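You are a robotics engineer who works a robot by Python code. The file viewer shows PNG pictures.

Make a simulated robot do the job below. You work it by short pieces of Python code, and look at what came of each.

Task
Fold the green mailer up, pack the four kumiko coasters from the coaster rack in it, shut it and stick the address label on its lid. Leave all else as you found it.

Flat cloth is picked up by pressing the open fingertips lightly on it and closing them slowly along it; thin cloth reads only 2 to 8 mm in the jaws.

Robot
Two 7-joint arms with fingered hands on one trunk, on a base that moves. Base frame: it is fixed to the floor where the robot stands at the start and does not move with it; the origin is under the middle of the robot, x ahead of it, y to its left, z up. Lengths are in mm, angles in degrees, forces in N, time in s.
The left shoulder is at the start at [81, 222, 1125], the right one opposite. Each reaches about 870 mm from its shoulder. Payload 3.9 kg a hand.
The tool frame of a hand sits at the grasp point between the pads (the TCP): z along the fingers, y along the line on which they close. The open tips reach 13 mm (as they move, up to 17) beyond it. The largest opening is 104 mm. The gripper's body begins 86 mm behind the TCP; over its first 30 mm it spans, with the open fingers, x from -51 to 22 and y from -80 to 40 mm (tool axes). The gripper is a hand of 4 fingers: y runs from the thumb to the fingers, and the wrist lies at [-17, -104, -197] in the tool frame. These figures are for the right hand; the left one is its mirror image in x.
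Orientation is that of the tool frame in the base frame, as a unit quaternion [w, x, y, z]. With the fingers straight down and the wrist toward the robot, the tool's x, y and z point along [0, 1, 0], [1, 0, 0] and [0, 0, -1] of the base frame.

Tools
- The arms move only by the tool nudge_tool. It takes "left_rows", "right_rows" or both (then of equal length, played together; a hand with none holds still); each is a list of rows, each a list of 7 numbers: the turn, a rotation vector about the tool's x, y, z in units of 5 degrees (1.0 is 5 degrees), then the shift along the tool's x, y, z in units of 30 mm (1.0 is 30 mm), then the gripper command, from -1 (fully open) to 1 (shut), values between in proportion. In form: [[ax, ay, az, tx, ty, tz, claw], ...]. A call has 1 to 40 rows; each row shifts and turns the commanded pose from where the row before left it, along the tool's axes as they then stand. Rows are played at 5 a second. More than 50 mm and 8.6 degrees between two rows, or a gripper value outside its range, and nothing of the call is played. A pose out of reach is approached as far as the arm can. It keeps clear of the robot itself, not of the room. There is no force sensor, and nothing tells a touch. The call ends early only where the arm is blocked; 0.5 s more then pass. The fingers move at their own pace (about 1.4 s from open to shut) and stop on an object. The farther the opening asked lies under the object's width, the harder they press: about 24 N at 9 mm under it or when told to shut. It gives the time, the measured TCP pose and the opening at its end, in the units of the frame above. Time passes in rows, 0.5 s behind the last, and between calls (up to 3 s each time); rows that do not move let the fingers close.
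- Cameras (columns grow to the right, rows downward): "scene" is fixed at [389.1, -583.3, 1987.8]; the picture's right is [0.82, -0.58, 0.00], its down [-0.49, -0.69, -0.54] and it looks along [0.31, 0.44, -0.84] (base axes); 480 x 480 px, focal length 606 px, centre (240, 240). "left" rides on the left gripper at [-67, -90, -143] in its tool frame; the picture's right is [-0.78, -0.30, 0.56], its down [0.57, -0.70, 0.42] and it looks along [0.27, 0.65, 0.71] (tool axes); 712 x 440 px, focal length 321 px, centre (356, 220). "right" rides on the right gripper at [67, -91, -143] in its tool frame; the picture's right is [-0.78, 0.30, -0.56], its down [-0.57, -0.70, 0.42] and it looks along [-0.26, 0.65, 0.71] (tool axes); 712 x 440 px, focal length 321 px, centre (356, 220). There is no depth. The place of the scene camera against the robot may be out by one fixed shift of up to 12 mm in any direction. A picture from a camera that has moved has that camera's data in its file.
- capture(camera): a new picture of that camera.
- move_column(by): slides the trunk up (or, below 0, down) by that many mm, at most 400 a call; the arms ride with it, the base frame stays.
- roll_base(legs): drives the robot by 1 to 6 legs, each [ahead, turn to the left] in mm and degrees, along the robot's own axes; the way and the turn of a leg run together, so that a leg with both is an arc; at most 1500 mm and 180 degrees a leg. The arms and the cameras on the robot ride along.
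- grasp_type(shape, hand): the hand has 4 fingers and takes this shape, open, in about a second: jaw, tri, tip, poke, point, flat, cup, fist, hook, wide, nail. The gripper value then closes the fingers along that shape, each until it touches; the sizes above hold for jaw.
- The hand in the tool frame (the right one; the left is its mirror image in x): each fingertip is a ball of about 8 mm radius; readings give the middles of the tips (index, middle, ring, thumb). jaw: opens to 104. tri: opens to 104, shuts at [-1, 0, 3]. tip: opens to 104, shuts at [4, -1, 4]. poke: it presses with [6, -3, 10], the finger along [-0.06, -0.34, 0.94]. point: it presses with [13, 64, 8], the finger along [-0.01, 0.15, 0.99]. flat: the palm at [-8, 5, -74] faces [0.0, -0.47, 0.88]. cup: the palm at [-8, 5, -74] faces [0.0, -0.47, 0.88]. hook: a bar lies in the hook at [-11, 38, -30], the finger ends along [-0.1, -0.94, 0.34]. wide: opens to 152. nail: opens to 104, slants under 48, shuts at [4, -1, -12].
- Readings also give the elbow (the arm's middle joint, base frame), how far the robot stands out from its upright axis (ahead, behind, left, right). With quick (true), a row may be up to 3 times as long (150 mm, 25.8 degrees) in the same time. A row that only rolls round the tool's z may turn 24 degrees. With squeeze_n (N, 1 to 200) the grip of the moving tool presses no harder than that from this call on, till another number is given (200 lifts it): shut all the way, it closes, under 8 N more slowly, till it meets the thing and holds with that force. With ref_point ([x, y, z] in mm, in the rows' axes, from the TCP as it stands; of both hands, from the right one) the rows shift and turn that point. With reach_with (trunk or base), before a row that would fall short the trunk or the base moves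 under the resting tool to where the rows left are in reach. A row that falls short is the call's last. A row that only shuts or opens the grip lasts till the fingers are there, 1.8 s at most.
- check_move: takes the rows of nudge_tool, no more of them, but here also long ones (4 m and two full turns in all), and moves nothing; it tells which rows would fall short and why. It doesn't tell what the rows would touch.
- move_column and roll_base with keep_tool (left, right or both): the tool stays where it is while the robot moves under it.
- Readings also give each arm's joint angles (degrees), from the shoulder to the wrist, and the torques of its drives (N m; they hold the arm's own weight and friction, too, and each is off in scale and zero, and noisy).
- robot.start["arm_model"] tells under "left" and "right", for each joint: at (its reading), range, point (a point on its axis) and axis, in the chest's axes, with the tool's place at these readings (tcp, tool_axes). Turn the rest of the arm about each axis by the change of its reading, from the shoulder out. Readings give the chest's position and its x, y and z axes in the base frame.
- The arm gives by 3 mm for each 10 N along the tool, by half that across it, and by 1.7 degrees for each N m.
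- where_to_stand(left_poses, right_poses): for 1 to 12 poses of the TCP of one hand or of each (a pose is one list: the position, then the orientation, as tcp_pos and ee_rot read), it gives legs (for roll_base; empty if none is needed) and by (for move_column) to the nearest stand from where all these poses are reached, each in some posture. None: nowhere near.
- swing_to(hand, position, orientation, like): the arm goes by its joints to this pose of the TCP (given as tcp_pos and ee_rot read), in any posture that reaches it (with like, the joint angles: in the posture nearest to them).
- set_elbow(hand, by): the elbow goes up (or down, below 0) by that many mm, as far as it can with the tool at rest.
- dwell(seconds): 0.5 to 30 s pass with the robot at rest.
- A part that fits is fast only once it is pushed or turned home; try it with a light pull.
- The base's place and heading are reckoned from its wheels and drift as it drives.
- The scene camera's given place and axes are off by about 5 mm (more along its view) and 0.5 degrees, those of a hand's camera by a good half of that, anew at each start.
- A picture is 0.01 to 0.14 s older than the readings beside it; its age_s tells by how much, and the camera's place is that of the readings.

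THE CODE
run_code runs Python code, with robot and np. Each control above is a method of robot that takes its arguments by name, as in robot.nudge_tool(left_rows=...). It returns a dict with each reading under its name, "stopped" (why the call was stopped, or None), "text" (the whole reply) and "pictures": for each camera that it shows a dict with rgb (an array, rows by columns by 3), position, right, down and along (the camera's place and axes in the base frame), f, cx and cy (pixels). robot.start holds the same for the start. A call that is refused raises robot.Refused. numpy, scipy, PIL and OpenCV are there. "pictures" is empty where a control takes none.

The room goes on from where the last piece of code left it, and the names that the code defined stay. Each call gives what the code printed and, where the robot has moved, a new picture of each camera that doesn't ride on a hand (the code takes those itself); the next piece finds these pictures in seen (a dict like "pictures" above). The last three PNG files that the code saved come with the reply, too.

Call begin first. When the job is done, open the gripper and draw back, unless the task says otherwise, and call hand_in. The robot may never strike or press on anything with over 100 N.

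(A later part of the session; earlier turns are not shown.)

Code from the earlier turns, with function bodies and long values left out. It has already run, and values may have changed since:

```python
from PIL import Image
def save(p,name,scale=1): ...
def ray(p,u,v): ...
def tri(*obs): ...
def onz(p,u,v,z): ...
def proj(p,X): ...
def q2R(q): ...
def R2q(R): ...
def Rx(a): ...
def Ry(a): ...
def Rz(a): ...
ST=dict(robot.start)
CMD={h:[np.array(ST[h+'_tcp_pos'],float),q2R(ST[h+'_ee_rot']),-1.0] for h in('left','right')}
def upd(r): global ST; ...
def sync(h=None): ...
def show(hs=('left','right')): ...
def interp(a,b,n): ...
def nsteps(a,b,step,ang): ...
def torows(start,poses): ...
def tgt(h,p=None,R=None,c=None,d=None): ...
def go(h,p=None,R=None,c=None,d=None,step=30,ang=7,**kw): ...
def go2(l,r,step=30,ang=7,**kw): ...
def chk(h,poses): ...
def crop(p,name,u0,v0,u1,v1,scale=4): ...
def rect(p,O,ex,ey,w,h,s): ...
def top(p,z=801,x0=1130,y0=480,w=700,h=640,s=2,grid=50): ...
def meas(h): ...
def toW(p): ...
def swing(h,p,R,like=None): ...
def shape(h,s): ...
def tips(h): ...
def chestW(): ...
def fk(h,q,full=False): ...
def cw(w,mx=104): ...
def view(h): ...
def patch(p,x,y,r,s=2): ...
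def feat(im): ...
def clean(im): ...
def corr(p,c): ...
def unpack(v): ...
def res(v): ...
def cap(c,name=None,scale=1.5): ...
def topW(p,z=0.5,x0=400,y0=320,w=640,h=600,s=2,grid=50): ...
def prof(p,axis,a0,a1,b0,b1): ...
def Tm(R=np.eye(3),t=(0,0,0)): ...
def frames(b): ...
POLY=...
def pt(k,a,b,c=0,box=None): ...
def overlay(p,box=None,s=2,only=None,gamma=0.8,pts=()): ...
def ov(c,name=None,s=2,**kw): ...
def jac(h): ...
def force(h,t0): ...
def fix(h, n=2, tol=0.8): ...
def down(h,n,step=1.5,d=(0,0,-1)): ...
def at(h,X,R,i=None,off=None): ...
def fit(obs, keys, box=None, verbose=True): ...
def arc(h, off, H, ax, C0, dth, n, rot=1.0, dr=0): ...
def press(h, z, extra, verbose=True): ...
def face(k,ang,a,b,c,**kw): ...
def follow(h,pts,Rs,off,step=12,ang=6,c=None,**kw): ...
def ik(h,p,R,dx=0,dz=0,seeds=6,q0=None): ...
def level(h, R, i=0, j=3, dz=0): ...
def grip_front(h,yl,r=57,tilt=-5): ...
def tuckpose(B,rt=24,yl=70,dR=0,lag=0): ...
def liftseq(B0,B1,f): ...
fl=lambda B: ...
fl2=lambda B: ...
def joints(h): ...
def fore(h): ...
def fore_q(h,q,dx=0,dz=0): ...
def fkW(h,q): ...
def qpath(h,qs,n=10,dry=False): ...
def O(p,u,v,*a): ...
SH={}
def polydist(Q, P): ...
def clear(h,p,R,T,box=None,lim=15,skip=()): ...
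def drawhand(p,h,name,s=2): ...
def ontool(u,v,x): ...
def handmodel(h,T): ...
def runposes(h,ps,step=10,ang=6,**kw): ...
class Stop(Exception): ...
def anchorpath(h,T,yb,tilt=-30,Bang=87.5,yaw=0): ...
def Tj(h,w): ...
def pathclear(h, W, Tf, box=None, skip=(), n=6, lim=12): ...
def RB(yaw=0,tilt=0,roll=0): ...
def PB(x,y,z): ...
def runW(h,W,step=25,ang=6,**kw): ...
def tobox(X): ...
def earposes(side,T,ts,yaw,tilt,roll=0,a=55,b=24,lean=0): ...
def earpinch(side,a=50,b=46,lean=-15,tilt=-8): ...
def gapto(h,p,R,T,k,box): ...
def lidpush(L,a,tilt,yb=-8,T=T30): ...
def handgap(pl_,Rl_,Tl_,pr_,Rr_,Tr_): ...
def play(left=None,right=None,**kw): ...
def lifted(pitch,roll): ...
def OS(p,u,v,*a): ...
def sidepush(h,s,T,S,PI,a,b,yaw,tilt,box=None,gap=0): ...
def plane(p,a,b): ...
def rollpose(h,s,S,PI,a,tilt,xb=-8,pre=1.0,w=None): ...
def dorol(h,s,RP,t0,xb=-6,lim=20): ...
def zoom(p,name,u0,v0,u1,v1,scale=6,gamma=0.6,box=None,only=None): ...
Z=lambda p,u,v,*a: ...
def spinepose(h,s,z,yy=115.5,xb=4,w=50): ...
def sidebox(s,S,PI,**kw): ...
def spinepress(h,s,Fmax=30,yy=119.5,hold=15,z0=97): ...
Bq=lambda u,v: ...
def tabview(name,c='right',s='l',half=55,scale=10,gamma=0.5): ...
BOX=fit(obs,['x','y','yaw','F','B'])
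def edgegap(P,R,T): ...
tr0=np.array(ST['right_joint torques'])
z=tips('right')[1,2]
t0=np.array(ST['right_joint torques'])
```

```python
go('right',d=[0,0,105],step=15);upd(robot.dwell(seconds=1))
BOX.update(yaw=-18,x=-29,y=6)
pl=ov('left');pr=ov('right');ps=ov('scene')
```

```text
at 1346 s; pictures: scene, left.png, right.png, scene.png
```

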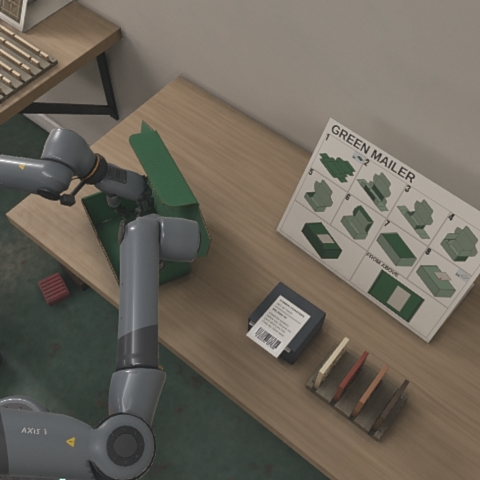

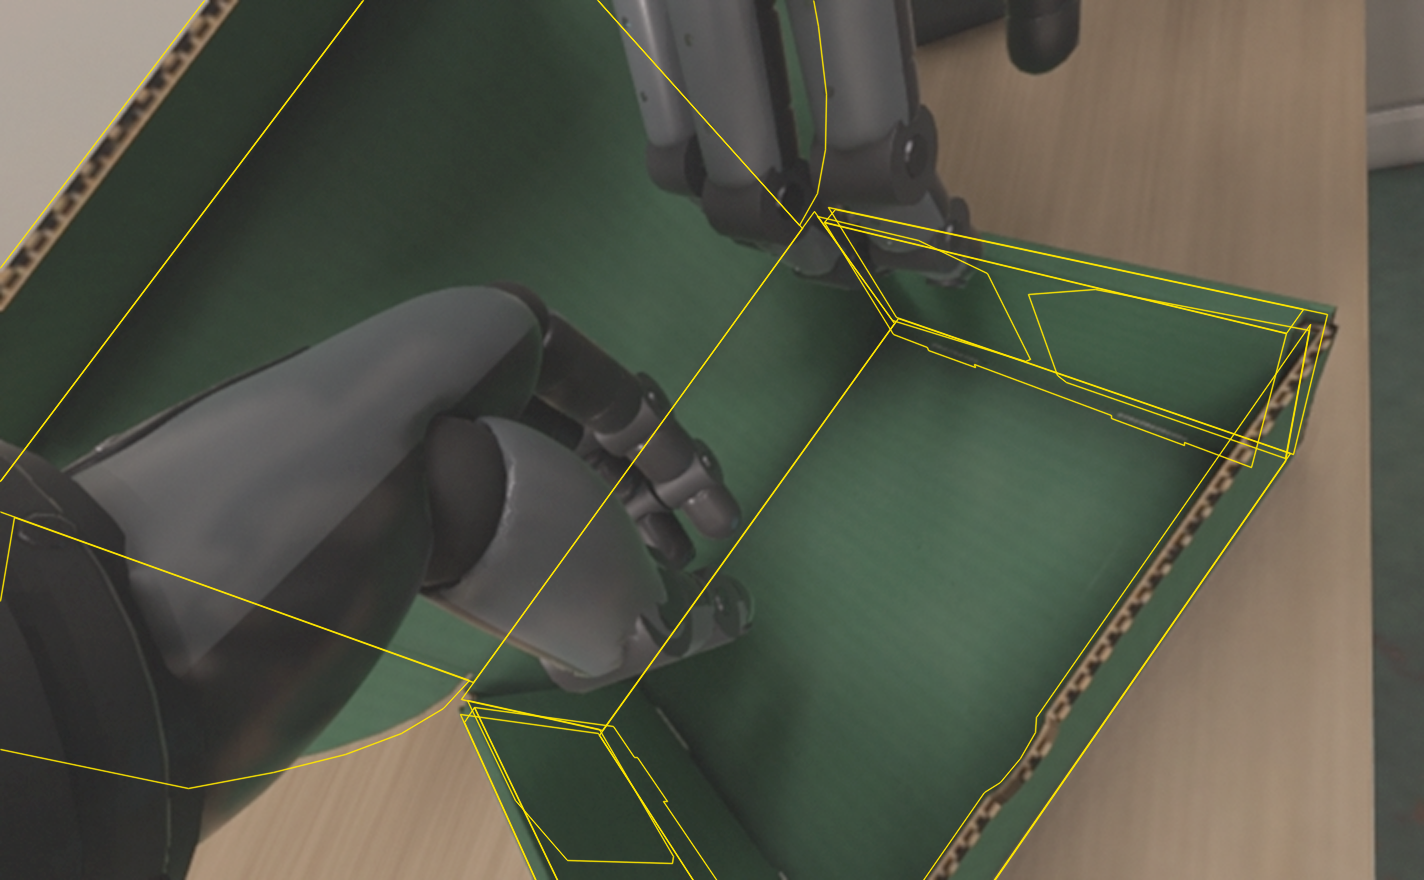

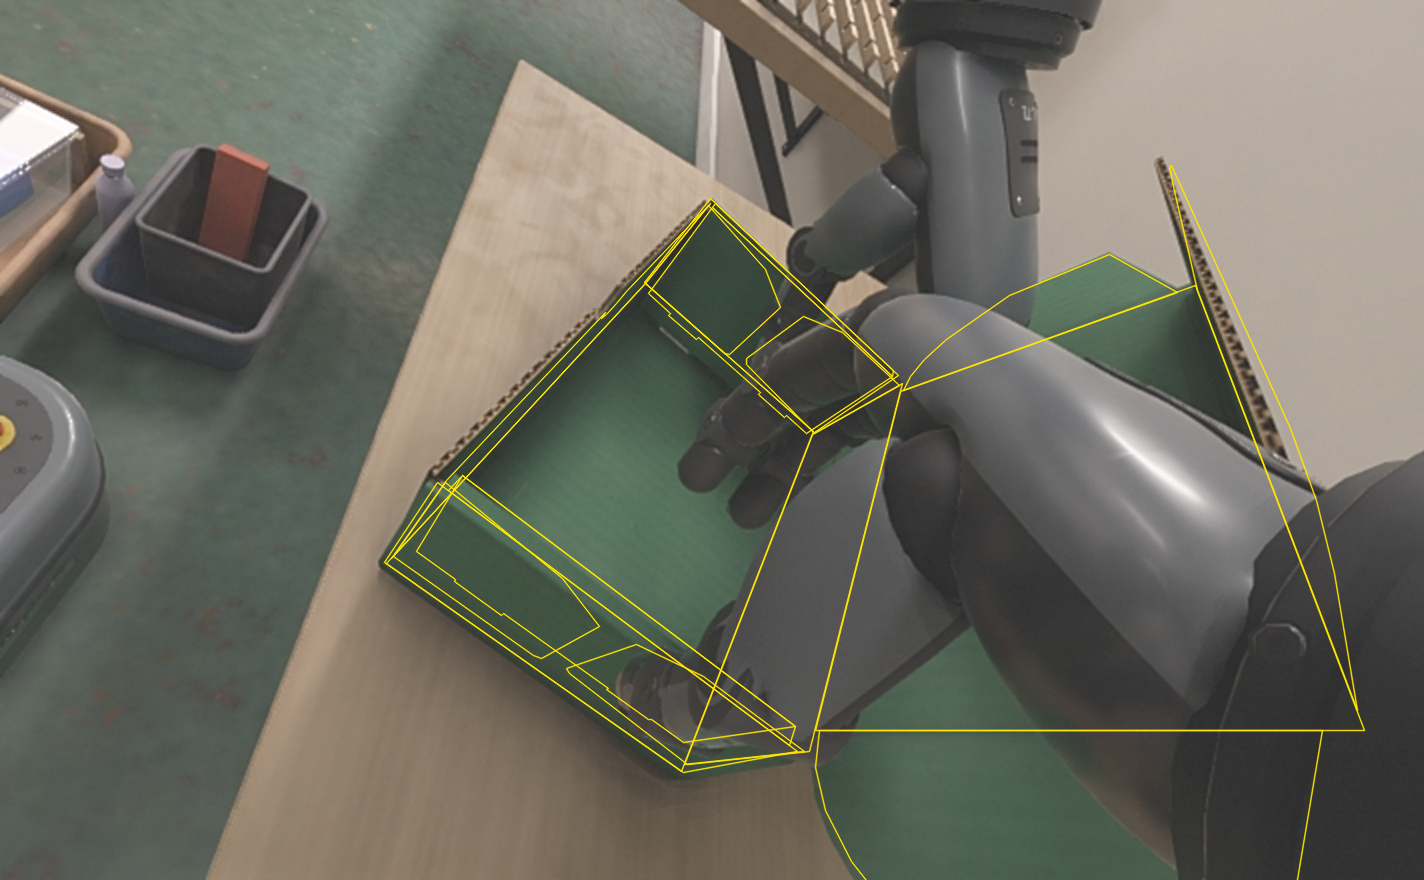

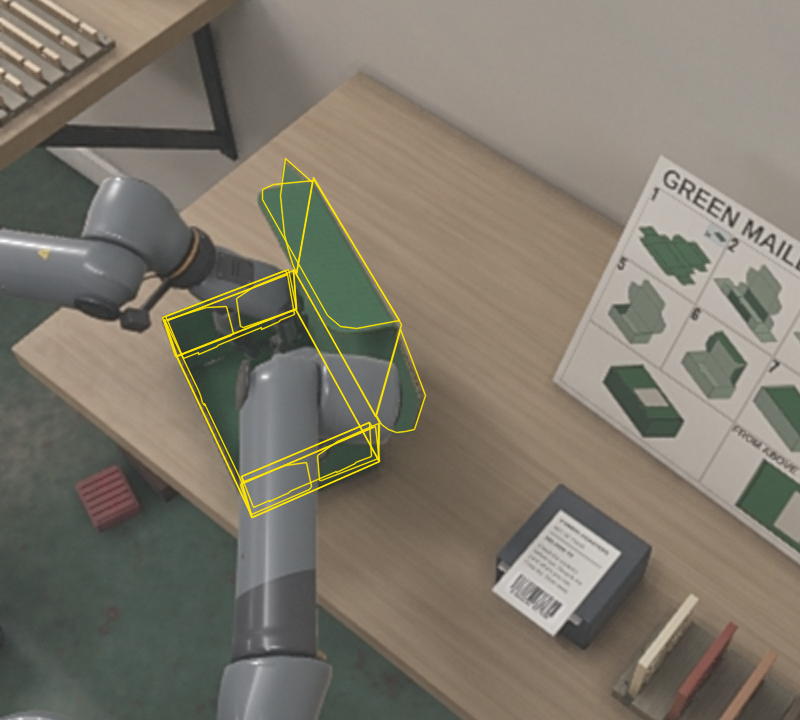

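```python
obs=[O(pl,1332,326,'F',76.5,118),O(pl,1047,717,'F',76.5,10),O(pl,1000,794,'F',76.5,-10),O(pl,466,706,'B',77.2,118),O(pr,380,565,'Sr',0,-77.5,-1.4),O(pr,433,474,'F',76.5,118),O(pr,708,202,'F',76.5,-118),O(pr,682,780,'Sr',0,77.5,-1.4),O(pr,1108,254,'Wl',67.5,-118.5),O(pr,1160,160,'T',69.5,84)]
BOX=fit(obs,['x','y','yaw','F','B','L','T'])
bb=fit([O(pl,660,708,'Il',76,-52,-1.4),O(pl,688,748,'Il',76,-28,-1.4),O(pr,660,328,'Il',76,52,-1.4),O(pr,689,353,'Il',76,28,-1.4)],['Il','Pl'],box=dict(BOX,Pl=72,Il=91))
print(POLY['Il'][:3],POLY['Wl'][:3])
sync()
Wr=[[CMD['right'][0],CMD['right'][1],50],[PB(-40,-190,170),RB(50,-10),30]]
pathclear('right',Wr,lambda w:Tj('right',w))
Rl=RB(0,-30);Pl_=PB(22,-48,48)
Wl=[[CMD['left'][0],CMD['left'][1],10],[PB(0,-45,110),Rl,10],[Pl_,Rl,10]]
pathclear('left',Wl,lambda w:Tj('left',w));print(tobox(Pl_+Rl@np.array([-67,-90,-143])),handgap(Pl_,Rl,Tj('left',10),Wr[1][0],Wr[1][1],Tj('right',30)))
```

```text
{'x': -28.7, 'y': 4.0, 'yaw': -18.5, 'F': 88.2, 'B': 90.7, 'L': -15.7, 'T': 86.6} res [-0.2 -0.8  1.3  2.  -1.7  0.8  1.5 -1.2 -0.   1.1  1.3  1.4 -0.1  0.2 -1.2  0.4 -1.3 -0.9  0.3  0.7]
{'Il': 89.1, 'Pl': 72.7} res [-0.8 -0.2  0.8  0.4  0.8  0.6  0.8  0.9]
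[(0, -73.3), (74.8, -71), (74.8, -52)] [(0, -2), (14, -4), (28, -12)]
[-127. -163.  170.] {} ik 0.0 9.6 fore [-275. -204.  334.] elb [-512. -418.  212.]
[-43. -39. 110.] {} ik 0.0 41.9 fore [-245.   22.  176.] elb [-410.  321.  190.]
[-23. -49.  48.] {} ik 0.0 46.2 fore [-223.   21.  111.] elb [-406.  301.  185.]
[-127.4 -115.   126.8] 93
at 1346 s; pictures: none, as the robot has not moved
```

```python
BOX.update(F=88.8,B=89,L=-14,Pl=73,Il=89)
runW('right',[[PB(-20,-200,170),RB(55,-5),30]],step=25)
Rl=RB(0,-52);Pl_=PB(25,-48,85)
Wl=[[CMD['left'][0],CMD['left'][1],10],[PB(5,-40,115),RB(0,-30),10],[PB(15,-48,100),Rl,10],[Pl_,Rl,10]]
pathclear('left',Wl,lambda w:Tj('left',w));print(tobox(Pl_+Rl@np.array([-67,-90,-143])))
runW('left',Wl[1:],step=20);show()
def endview(name,c,s,half=45,scale=10,gamma=0.6):
    p=cap(c);u,v=proj(p,pt('P'+s,3.5,-73.3 if s=='r' else 73.3,0,box=sidebox(s,90,178))).astype(int)
    u=int(np.clip(u,half,712-half));v=int(np.clip(v,half,440-half))
    im=overlay(p,s=scale,only=[],gamma=gamma)[(v-half)*scale:(v+half)*scale,(u-half)*scale:(u+half)*scale]
    im2=overlay(p,s=scale,box=dict(BOX,**{'P'+s:90,'I'+s:89}),gamma=gamma)[(v-half)*scale:(v+half)*scale,(u-half)*scale:(u+half)*scale]
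    Image.fromarray(np.hstack([im,im2])).save(name);print('crop origin',u-half,v-half);return p
pe=endview('e.png','left','r');save(pe,'l.png',2)
```

```text
[-37. -36. 115.] {} ik 0.0 41.3 fore [-239.   25.  181.] elb [-403.  324.  193.]
[-30. -46. 100.] {} ik 0.0 53.3 fore [-226.   61.   82.] elb [-403.  331.  196.]
[-20. -49.  85.] {} ik 0.0 50.8 fore [-215.   61.   68.] elb [-403.  320.  190.]
[-143.1 -115.   102.1]
left p [-22.3 -49.7  86.8] err [-2.1 -0.2  1.8] rerr [ 0.3 -0.1  0.4] w 9.2 q [ 15.4  16.5 -45.9  81.5 -83.7 -28.1 108.6]
right p [-111.3 -178.6  169.3] err [-0.2  0.7 -0.7] rerr [ 0. -0.  0.] w 28.1 q [ 22.7  73.2 -33.2 130.2  57.4 -51.5  22.4]
t 1350.9 stopped None
crop origin 447 231
at 1351 s; pictures: scene, e.png, l.png
```

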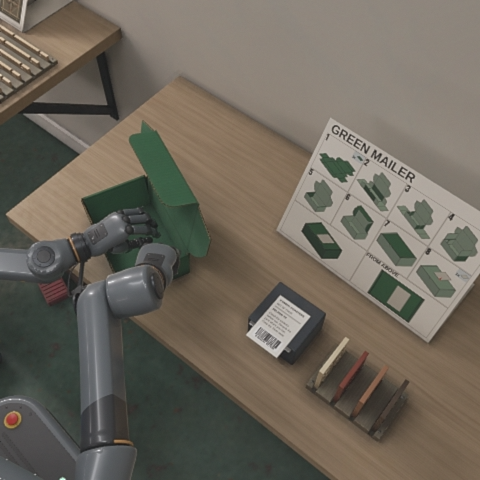

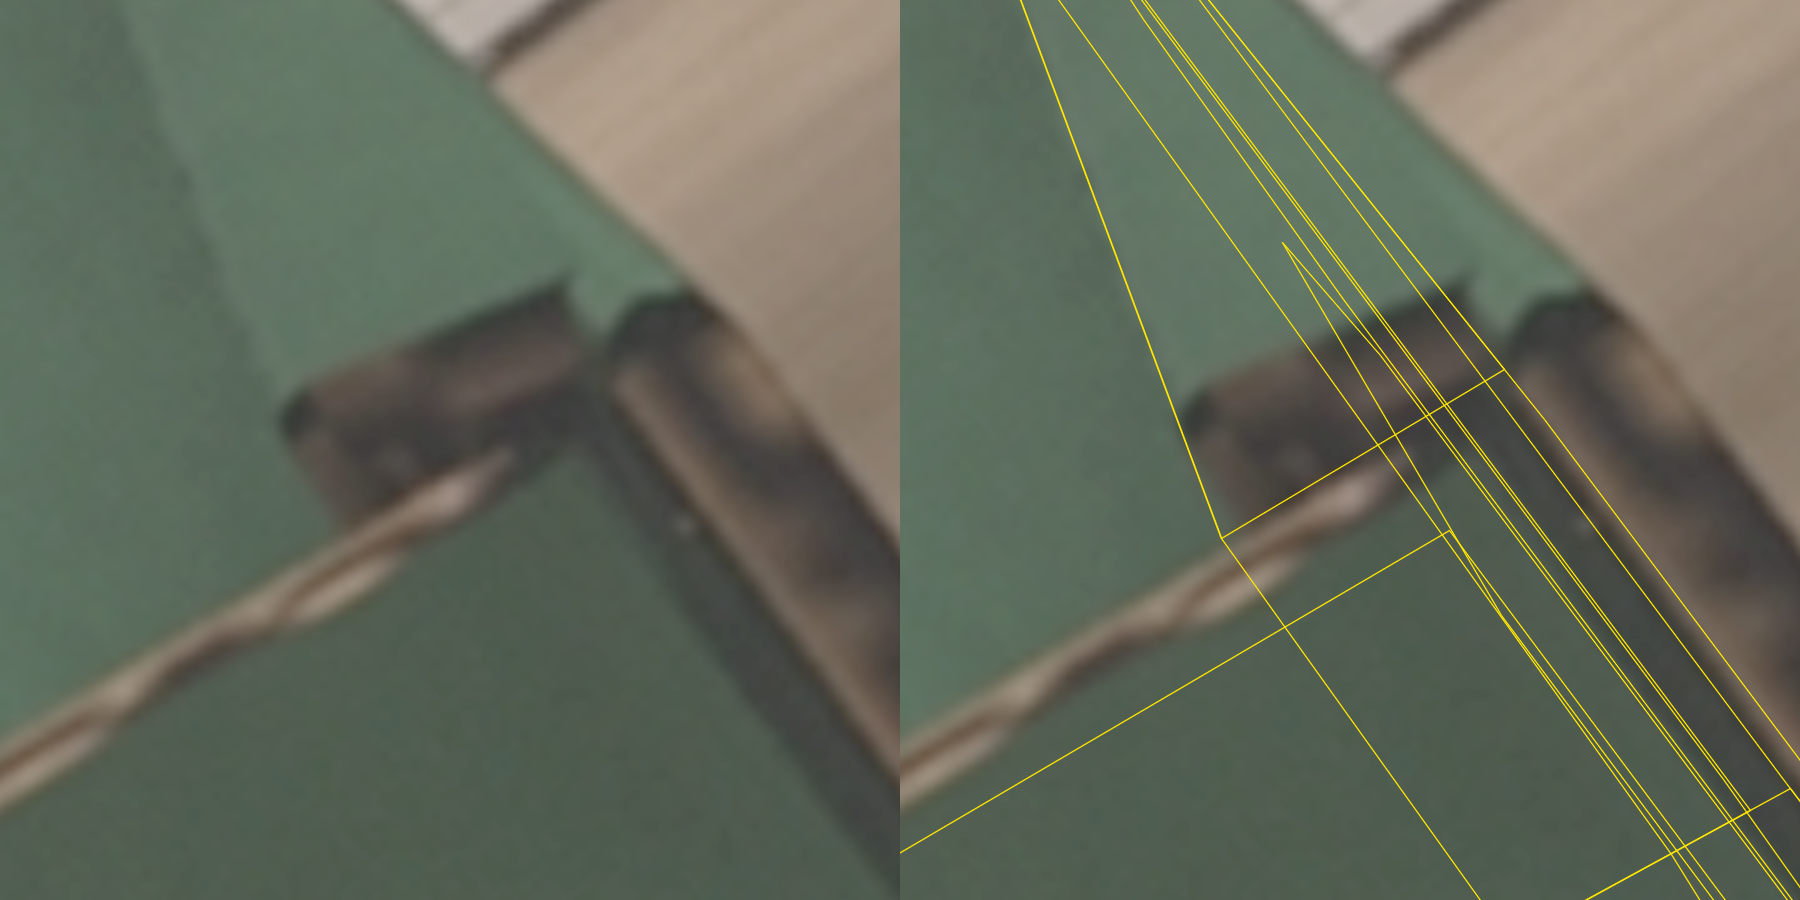

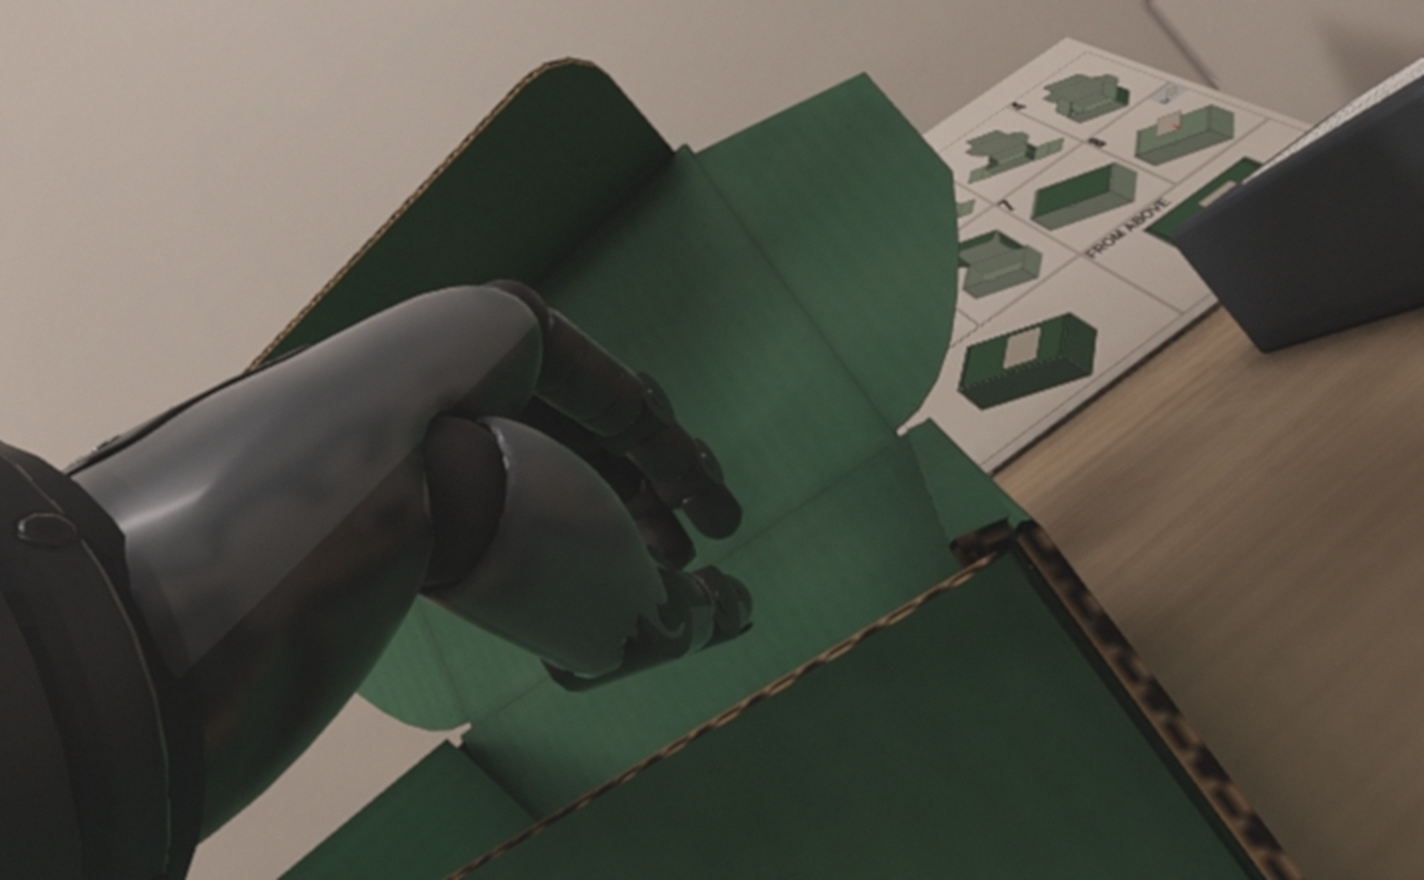

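```python
print(SH['poke'])
Tp=np.array(SH['poke']);pl_,Rl_=meas('left');Tl_=np.array(ST['left_fingertips'])
for yaw in(0,20,40):
    R=RB(yaw,-18);P=PB(-15,-114,87.5)-R@Tp[0]
    e=ik('right',P,R,seeds=1)
    print(yaw,clear('right',P,R,Tp),handgap(pl_,Rl_,Tl_,P,R,Tp),e[0],e[1].round(),e[2])
```

```text
[[  5.9  -5.2   0.8]
 [-10.8  -3.5 -43.4]
 [-30.   -6.7 -50.6]
 [ 17.5   1.9 -33. ]]
0 {'EFr': (12, 'idx'), 'Sr': (3, 'idx'), 'Pr': (1, 'idx'), 'Ir': (1, 'idx')} 20 0.0 [ 24.  34. -56. 111. -16. -86.  83.] 28.8
20 {'EFr': (12, 'idx'), 'Sr': (3, 'idx'), 'Pr': (1, 'idx'), 'Ir': (1, 'idx')} 23 0.0 [ 22.  45. -54. 116.  -8. -66.  73.] 27.5
40 {'EFr': (12, 'idx'), 'Sr': (3, 'idx'), 'Pr': (1, 'idx'), 'Ir': (1, 'idx')} 20 0.0 [ 20.  51. -50. 117.   6. -46.  54.] 26.5
at 1351 s; pictures: none, as the robot has not moved
```

```python
sync()
go('left',d=Rz(BOX['yaw'])@np.array([0,10,0]))
R=RB(15,-18);P=PB(-20,-114.5,88)-R@Tp[0]
go('right',p=P+[0,0,70]+Rz(BOX['yaw'])@np.array([-10,-40,0]),R=R,step=25);shape('right','poke');upd(robot.dwell(seconds=0.5))
print(ST['right_fingertips'],ST['right_gripper_width'])
go('right',p=P+[0,0,30],step=15);print(ST['right_fingertips'],ST['right_gripper_width'])
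Tp=np.array(ST['right_fingertips']);P=PB(-20,-114.5,88)-R@Tp[0]
go('right',p=P+[0,0,5],step=8);fix('right');print(tobox(tips('right')).round(1))
pe=endview('e.png','left','r',half=70,scale=6);save(pe,'l.png',2)
```

```text
[[6.4, -11.8, -2.2], [-11.1, -3.7, -46.1], [-29.4, -6.7, -54.8], [17.9, 1.3, -32.5]] 0.0
[[5.7, -10.8, -2.1], [-11.1, -3.7, -46.1], [-29.4, -6.7, -54.8], [17.2, -0.5, -33.8]] 0.0
[[ -18.8 -114.8   92.6]
 [ -21.2 -132.7  136.7]
 [ -21.8 -151.8  144.1]
 [ -21.8 -103.6  125.9]]
crop origin 474 173
at 1359 s; pictures: scene, e.png, l.png
```

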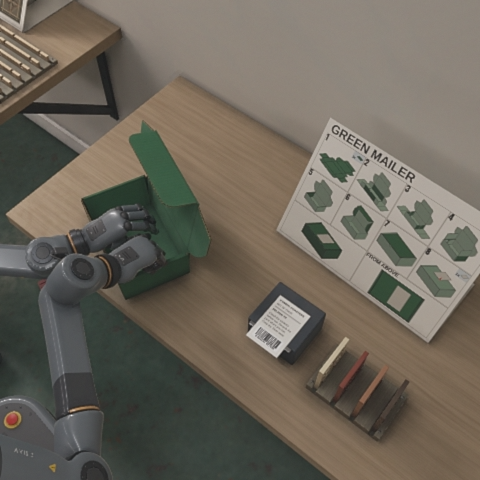

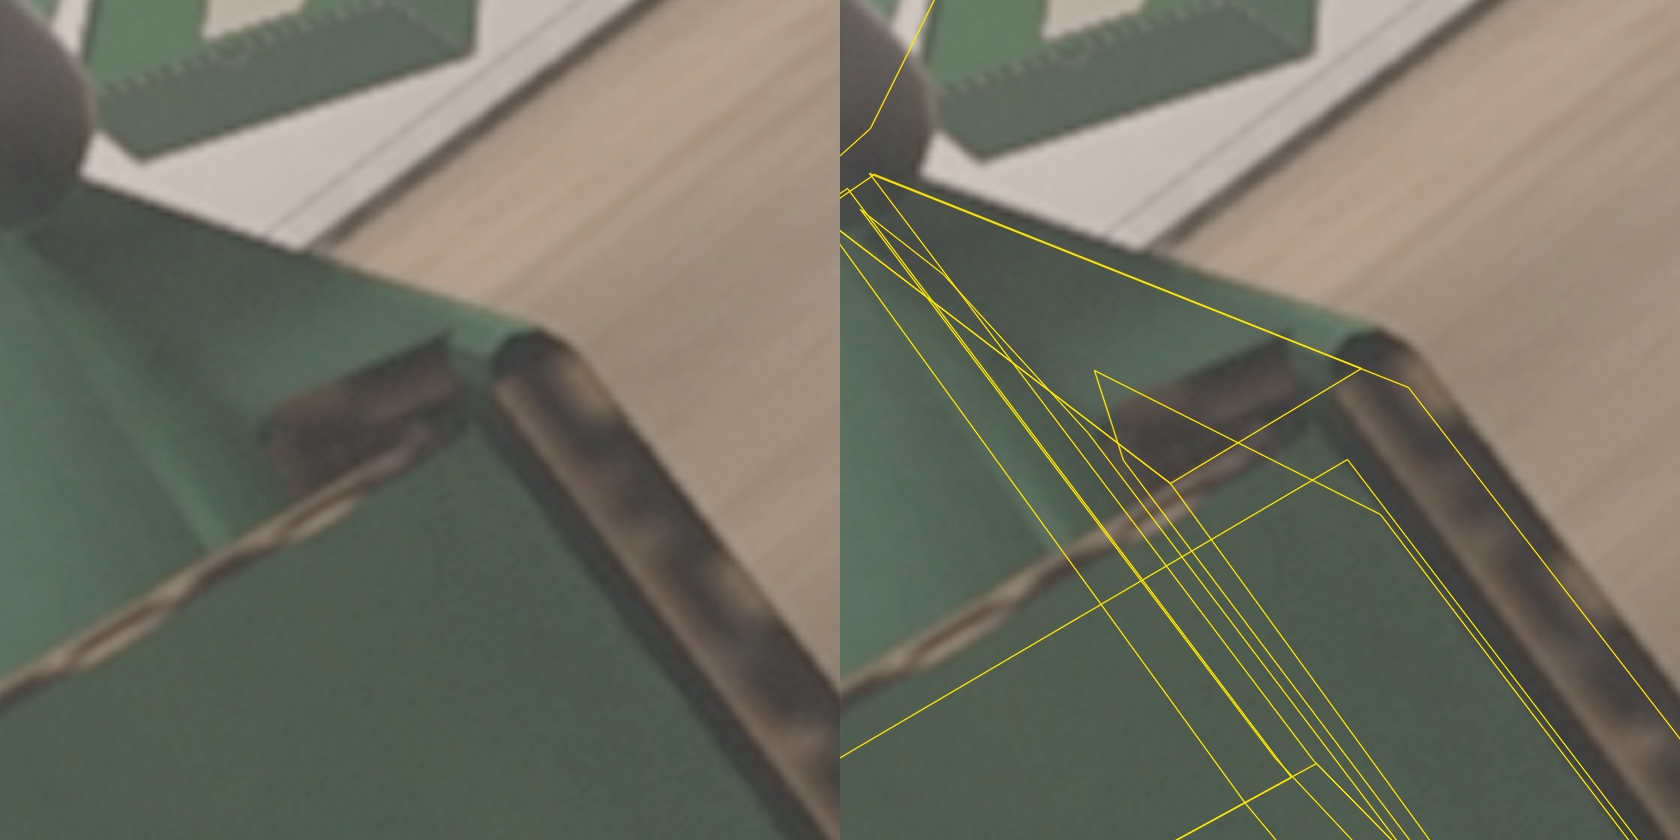

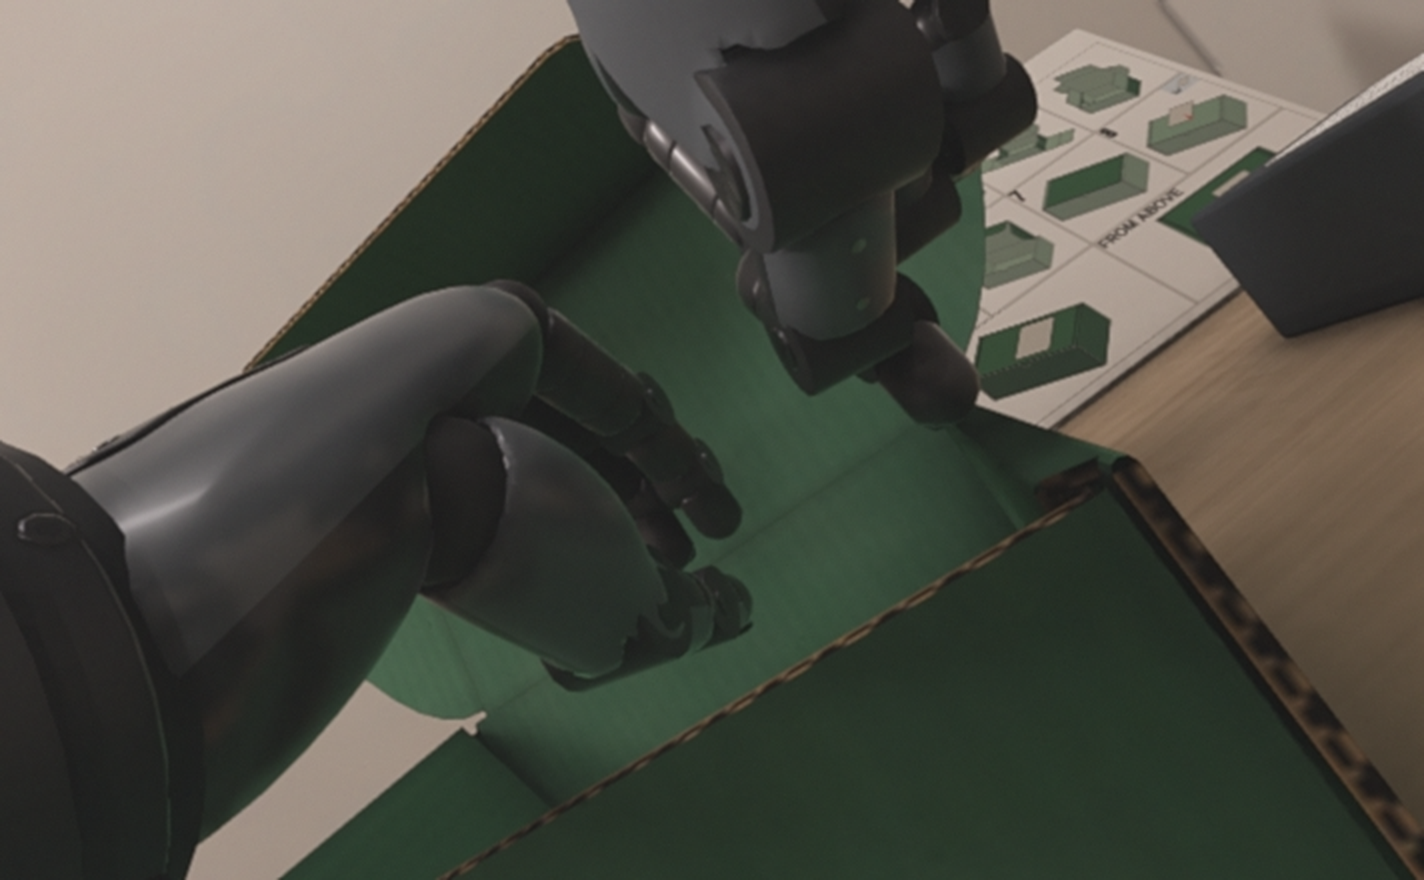

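```python
def onX(p,u,v,X):
    o,d=ray(p,u,v);o=tobox(o);d=d@Rz(BOX['yaw']);return o+d*(X-o[0])/d[0]
print('tip',onX(pe,939/2,388/2,-19),'inner top',onX(pe,474+275/6,173+410/6,-73.3),'outer top',onX(pe,474+447/6,173+337/6,-73.3),'S top',onX(pe,474+530/6,173+365/6,-77.5))
def prof(c,s,half=32,scale=9,gamma=0.55):
    p=cap(c);u,v=proj(p,pt('P'+s,3.5,-73.3 if s=='r' else 73.3,2*-1,box=sidebox(s,90,178))).astype(int)
    u=int(np.clip(u,half,712-half));v=int(np.clip(v,half,440-half))
    return overlay(p,s=scale,only=[],gamma=gamma)[(v-half)*scale:(v+half)*scale,(u-half)*scale:(u+half)*scale]
```

```text
tip [ -19.  -114.2   90.4] inner top [ -73.3 -113.8   79.8] outer top [ -73.3 -119.6   78.9] S top [ -77.5 -120.3   77.9]
at 1359 s; pictures: none, as the robot has not moved
```

```python
sync('right');t0=np.array(ST['right_joint torques']);ims=[prof('left','r')]
ey=Rz(BOX['yaw'])[:,1]
for i in range(12):
    y=tobox(tips('right'))[0,1]
    go('right',d=np.array([0,0,-3.])+ey*np.clip(-115-y,-1.5,1.5)*0.7,step=3);F=force('right',t0);print(i,F,tobox(tips('right'))[0].round(1))
    if i in(3,5,7,9,11): ims.append(prof('left','r'))
    if np.linalg.norm(F)>30 or abs(y+115)>4: break
ims.append(prof('left','r'))
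while len(ims)%3: ims.append(ims[-1]*0)
Image.fromarray(np.vstack([np.hstack(ims[i:i+3]) for i in range(0,len(ims),3)])).save('e.png');cap('left','l.png',2)
```

```text
0 [-1.  -2.1  0.2] [ -19.7 -116.3   89.5]
1 [ 1.6 -0.9  2.1] [ -17.  -113.5   88.5]
2 [0.2 1.3 4.2] [ -19.8 -113.    88. ]
3 [ 1.2 -0.4 -0.4] [ -11.9 -113.2   79.3]
4 [ 1.3  0.6 -0.6] [  -8.4 -112.2   75.9]
5 [1.2 0.2 0.2] [  -7.5 -111.4   74.8]
6 [-2.1 -1.8  1. ] [  -8.3 -115.3   70.6]
7 [2.1 0.1 0.8] [  -9.4 -114.4   69.3]
8 [2.  0.9 3.4] [  -9.1 -114.3   67.4]
9 [4.9 3.8 5.4] [ -10.3 -115.1   67.7]
10 [6.8 2.3 8.3] [  -9.9 -115.3   67.2]
11 [ 5.7  1.6 12.4] [  -9.  -113.4   67. ]
at 1368 s; pictures: scene, e.png, l.png
```

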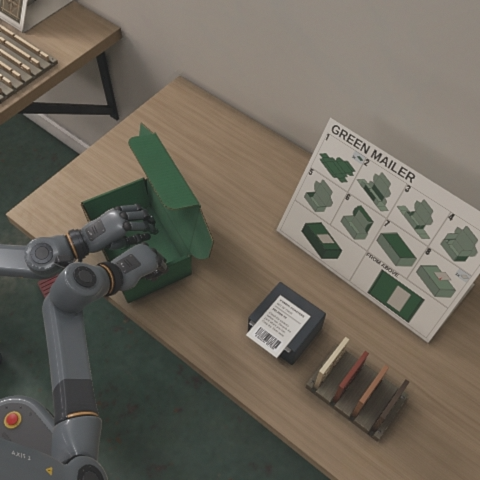

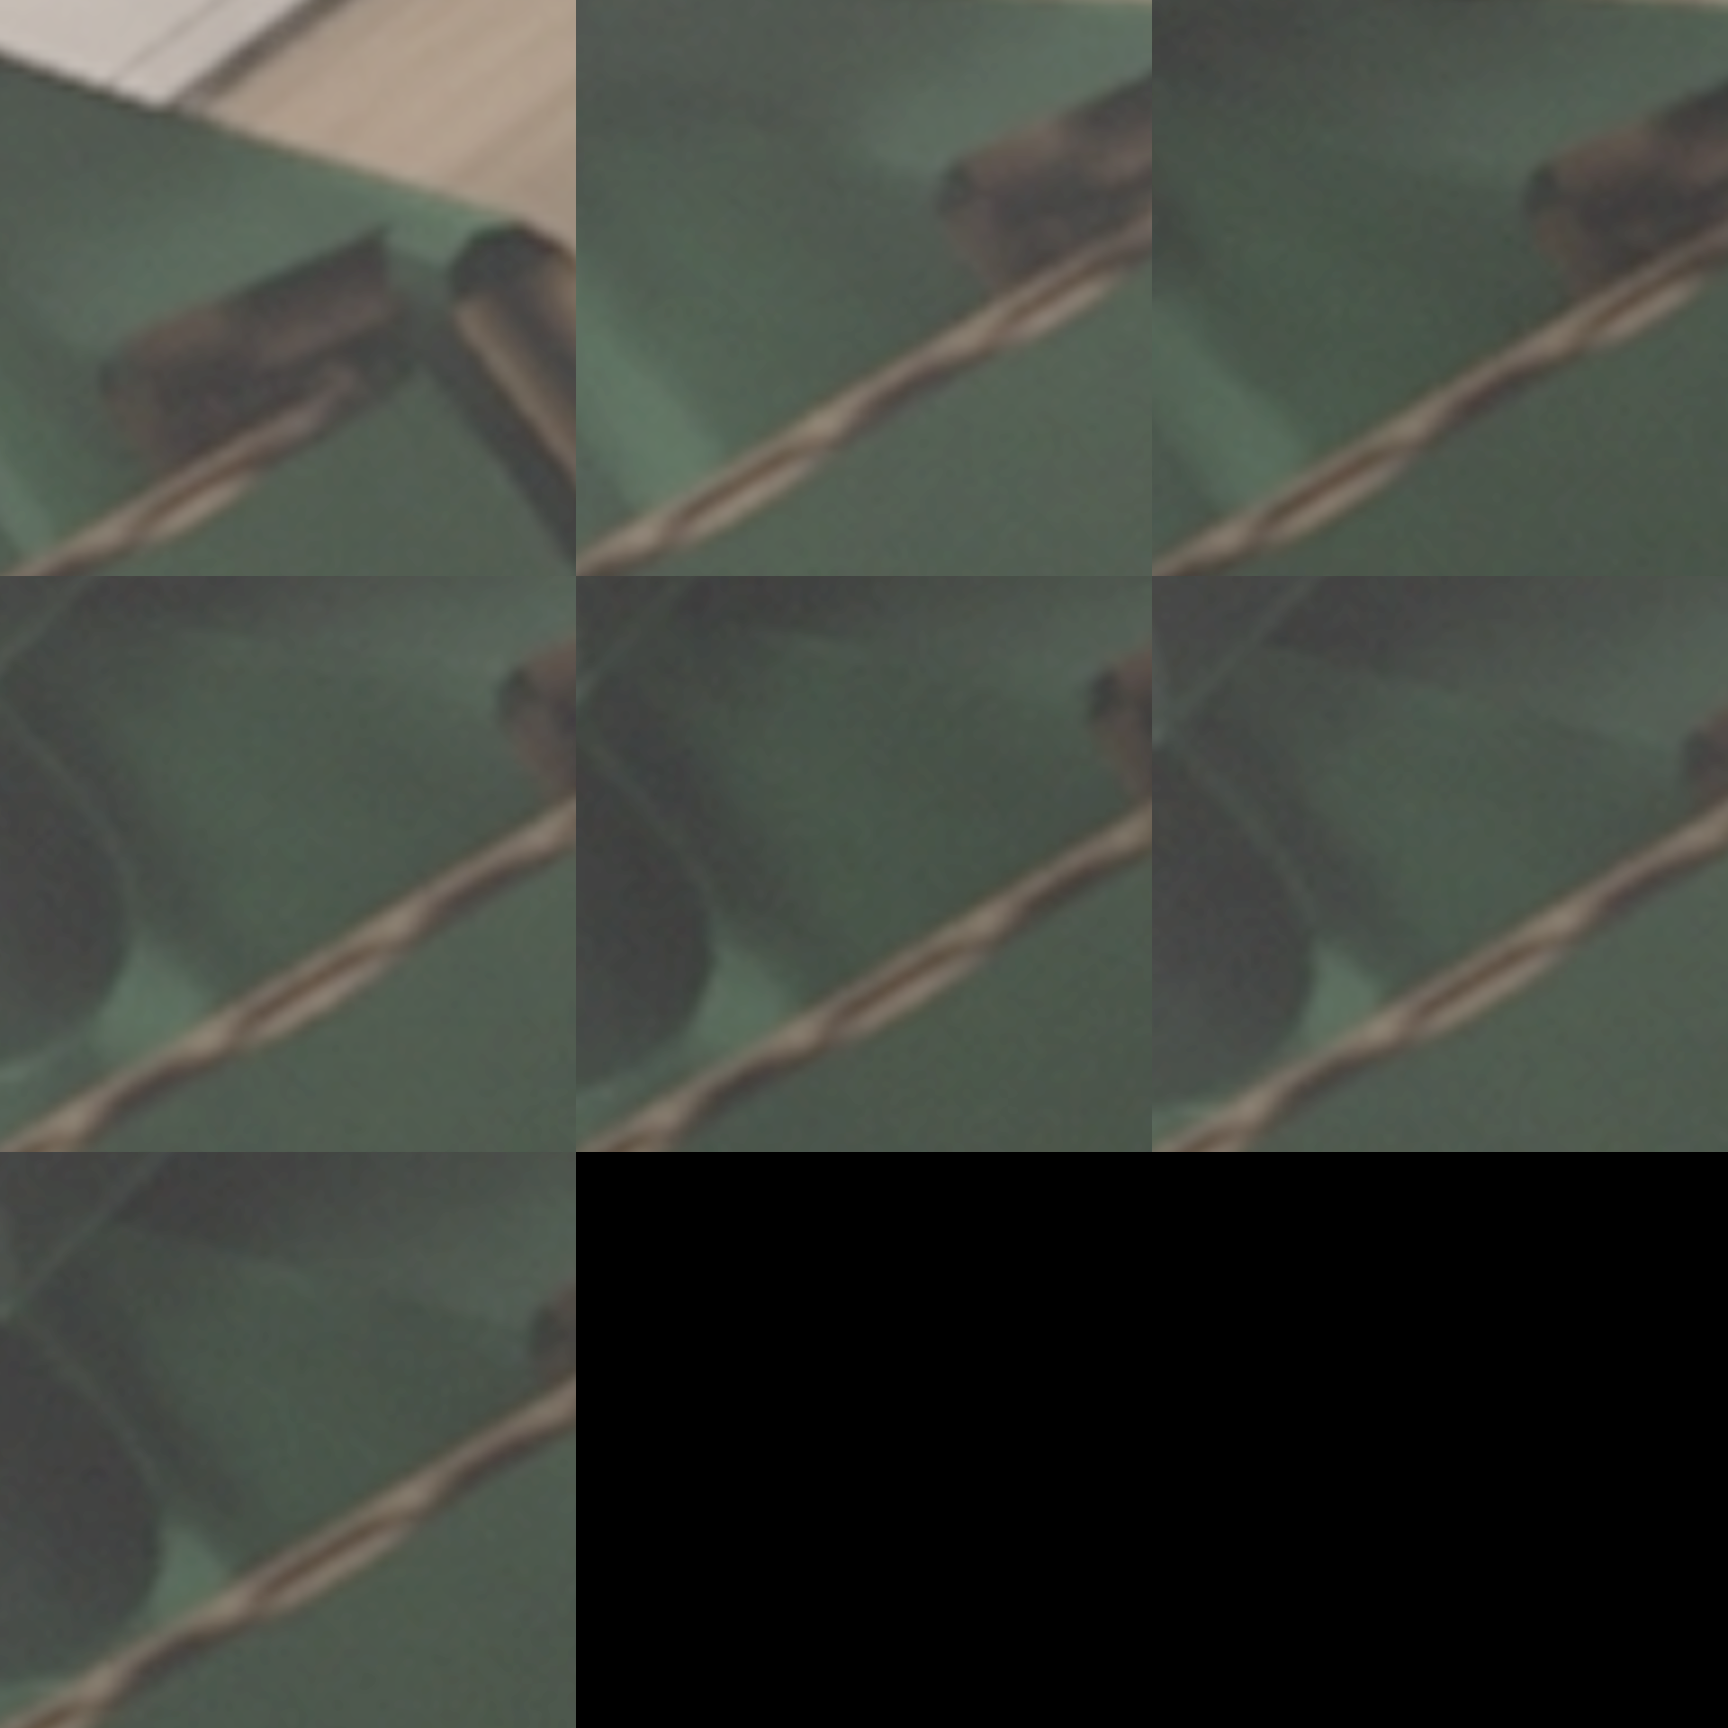

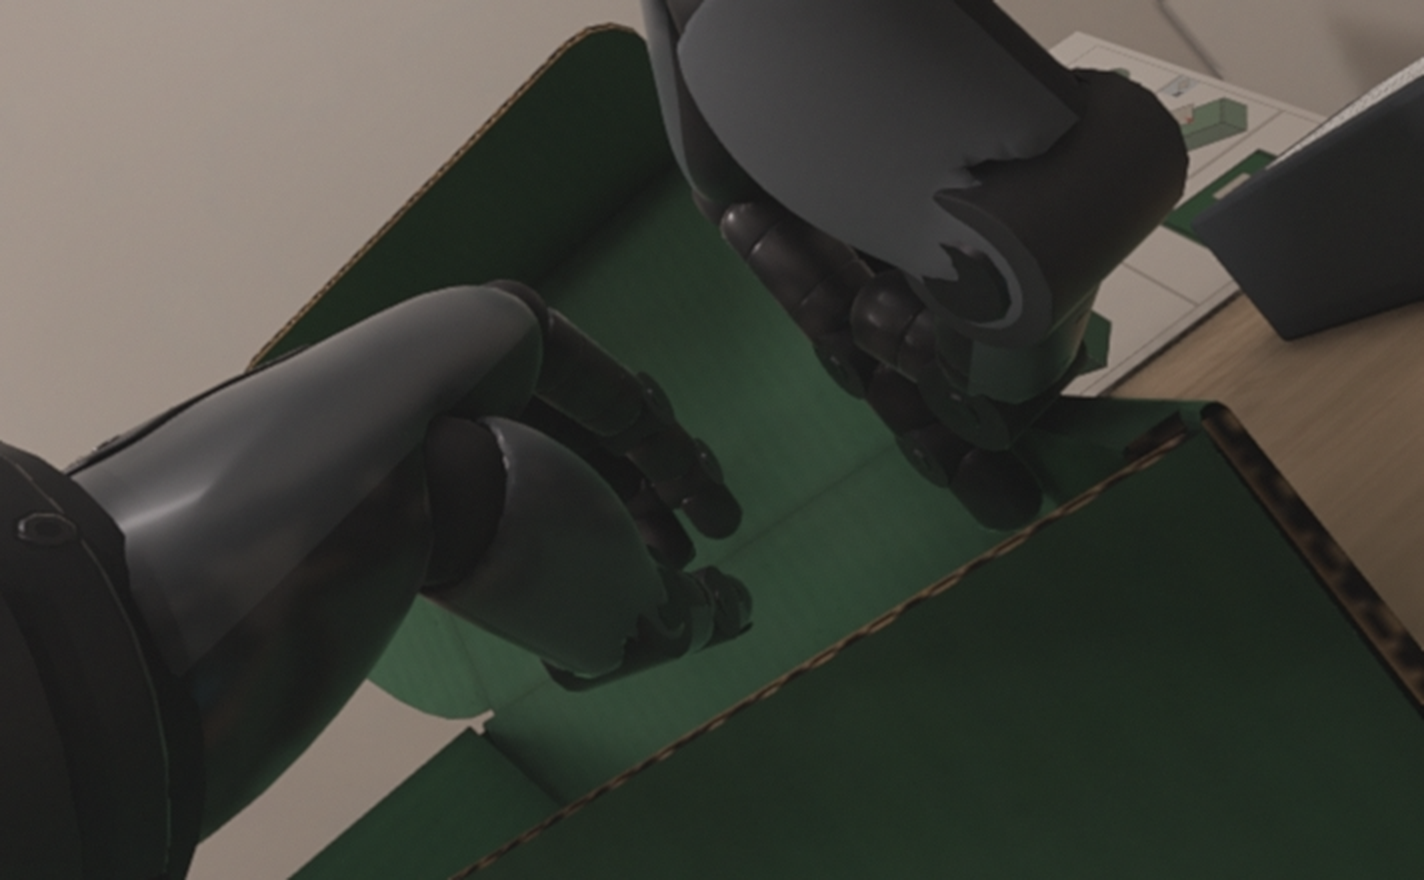

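```python
def cropim(p,u,v,half=32,scale=9,gamma=0.55): return overlay(p,s=scale,only=[],gamma=gamma)[(v-half)*scale:(v+half)*scale,(u-half)*scale:(u+half)*scale]
def sheet(ims,name,n=3):
    ims=list(ims)
    while len(ims)%n: ims.append(ims[-1]*0)
    Image.fromarray(np.vstack([np.hstack(ims[i:i+n]) for i in range(0,len(ims),n)])).save(name)
ims=[cropim(cap('left'),585,217)]
for i in range(5):
    go('right',d=[0,0,-3.],step=3);F=force('right',t0);print(i,F,tobox(tips('right'))[[0,3]].round(1).tolist())
    ims.append(cropim(cap('left'),585,217))
    if np.linalg.norm(F)>32: break
sheet(ims,'e.png')
```

```text
0 [ 5.   1.2 15.8] [[-9.1, -113.2, 66.7], [-25.0, -116.8, 107.9]]
1 [ 8.   3.2 17.4] [[-8.9, -112.5, 65.3], [-24.8, -116.3, 106.5]]
2 [10.7  5.4 21.3] [[-9.0, -112.4, 65.4], [-24.8, -116.2, 106.6]]
3 [ 8.4  2.2 27.7] [[-9.1, -112.3, 65.3], [-23.9, -117.0, 106.6]]
4 [ 7.1  1.5 31.7] [[-9.1, -112.1, 65.3], [-24.0, -116.8, 106.6]]
at 1371 s; pictures: scene, e.png
```

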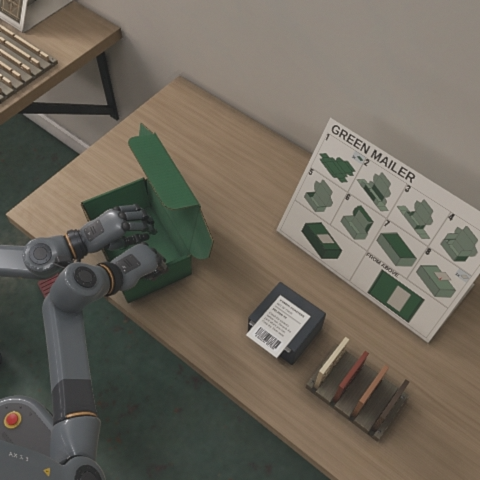

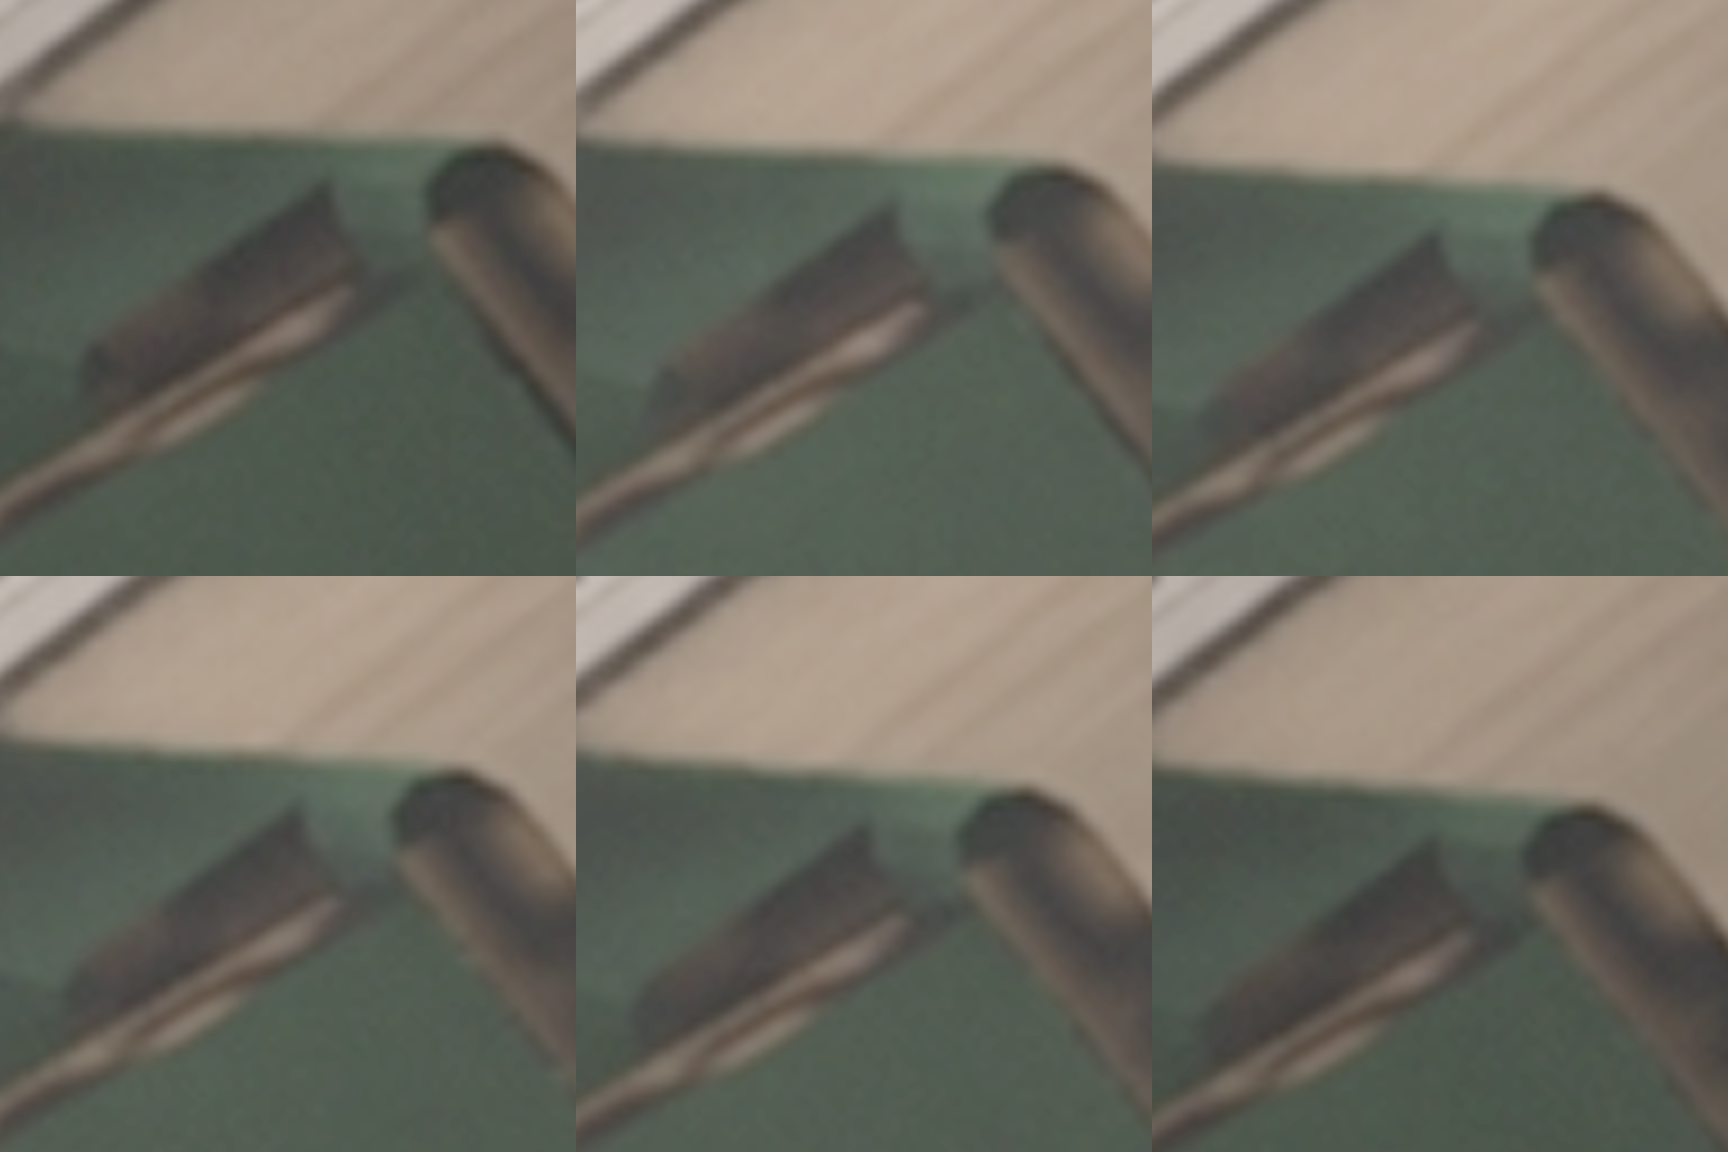

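```python
go('right',d=[0,0,4.],step=3)
upd(robot.dwell(seconds=30));upd(robot.dwell(seconds=15));ims=[cropim(cap('left'),585,217)]
go('right',d=[0,0,20.],step=4);print(force('right',t0),tobox(tips('right'))[[0,3]].round(1).tolist());ims.append(cropim(cap('left'),585,217))
go('right',d=np.array([0,0,8.])+ey*3,step=4);go('right',d=[0,0,40.],step=10);ims.append(cropim(cap('left'),585,217))
sheet(ims,'e.png');pl=ov('left')
```

```text
[4.8 0.7 7.5] [[-8.3, -114.6, 68.7], [-25.6, -119.0, 104.6]]
at 1421 s; pictures: scene, e.png, left.png
```

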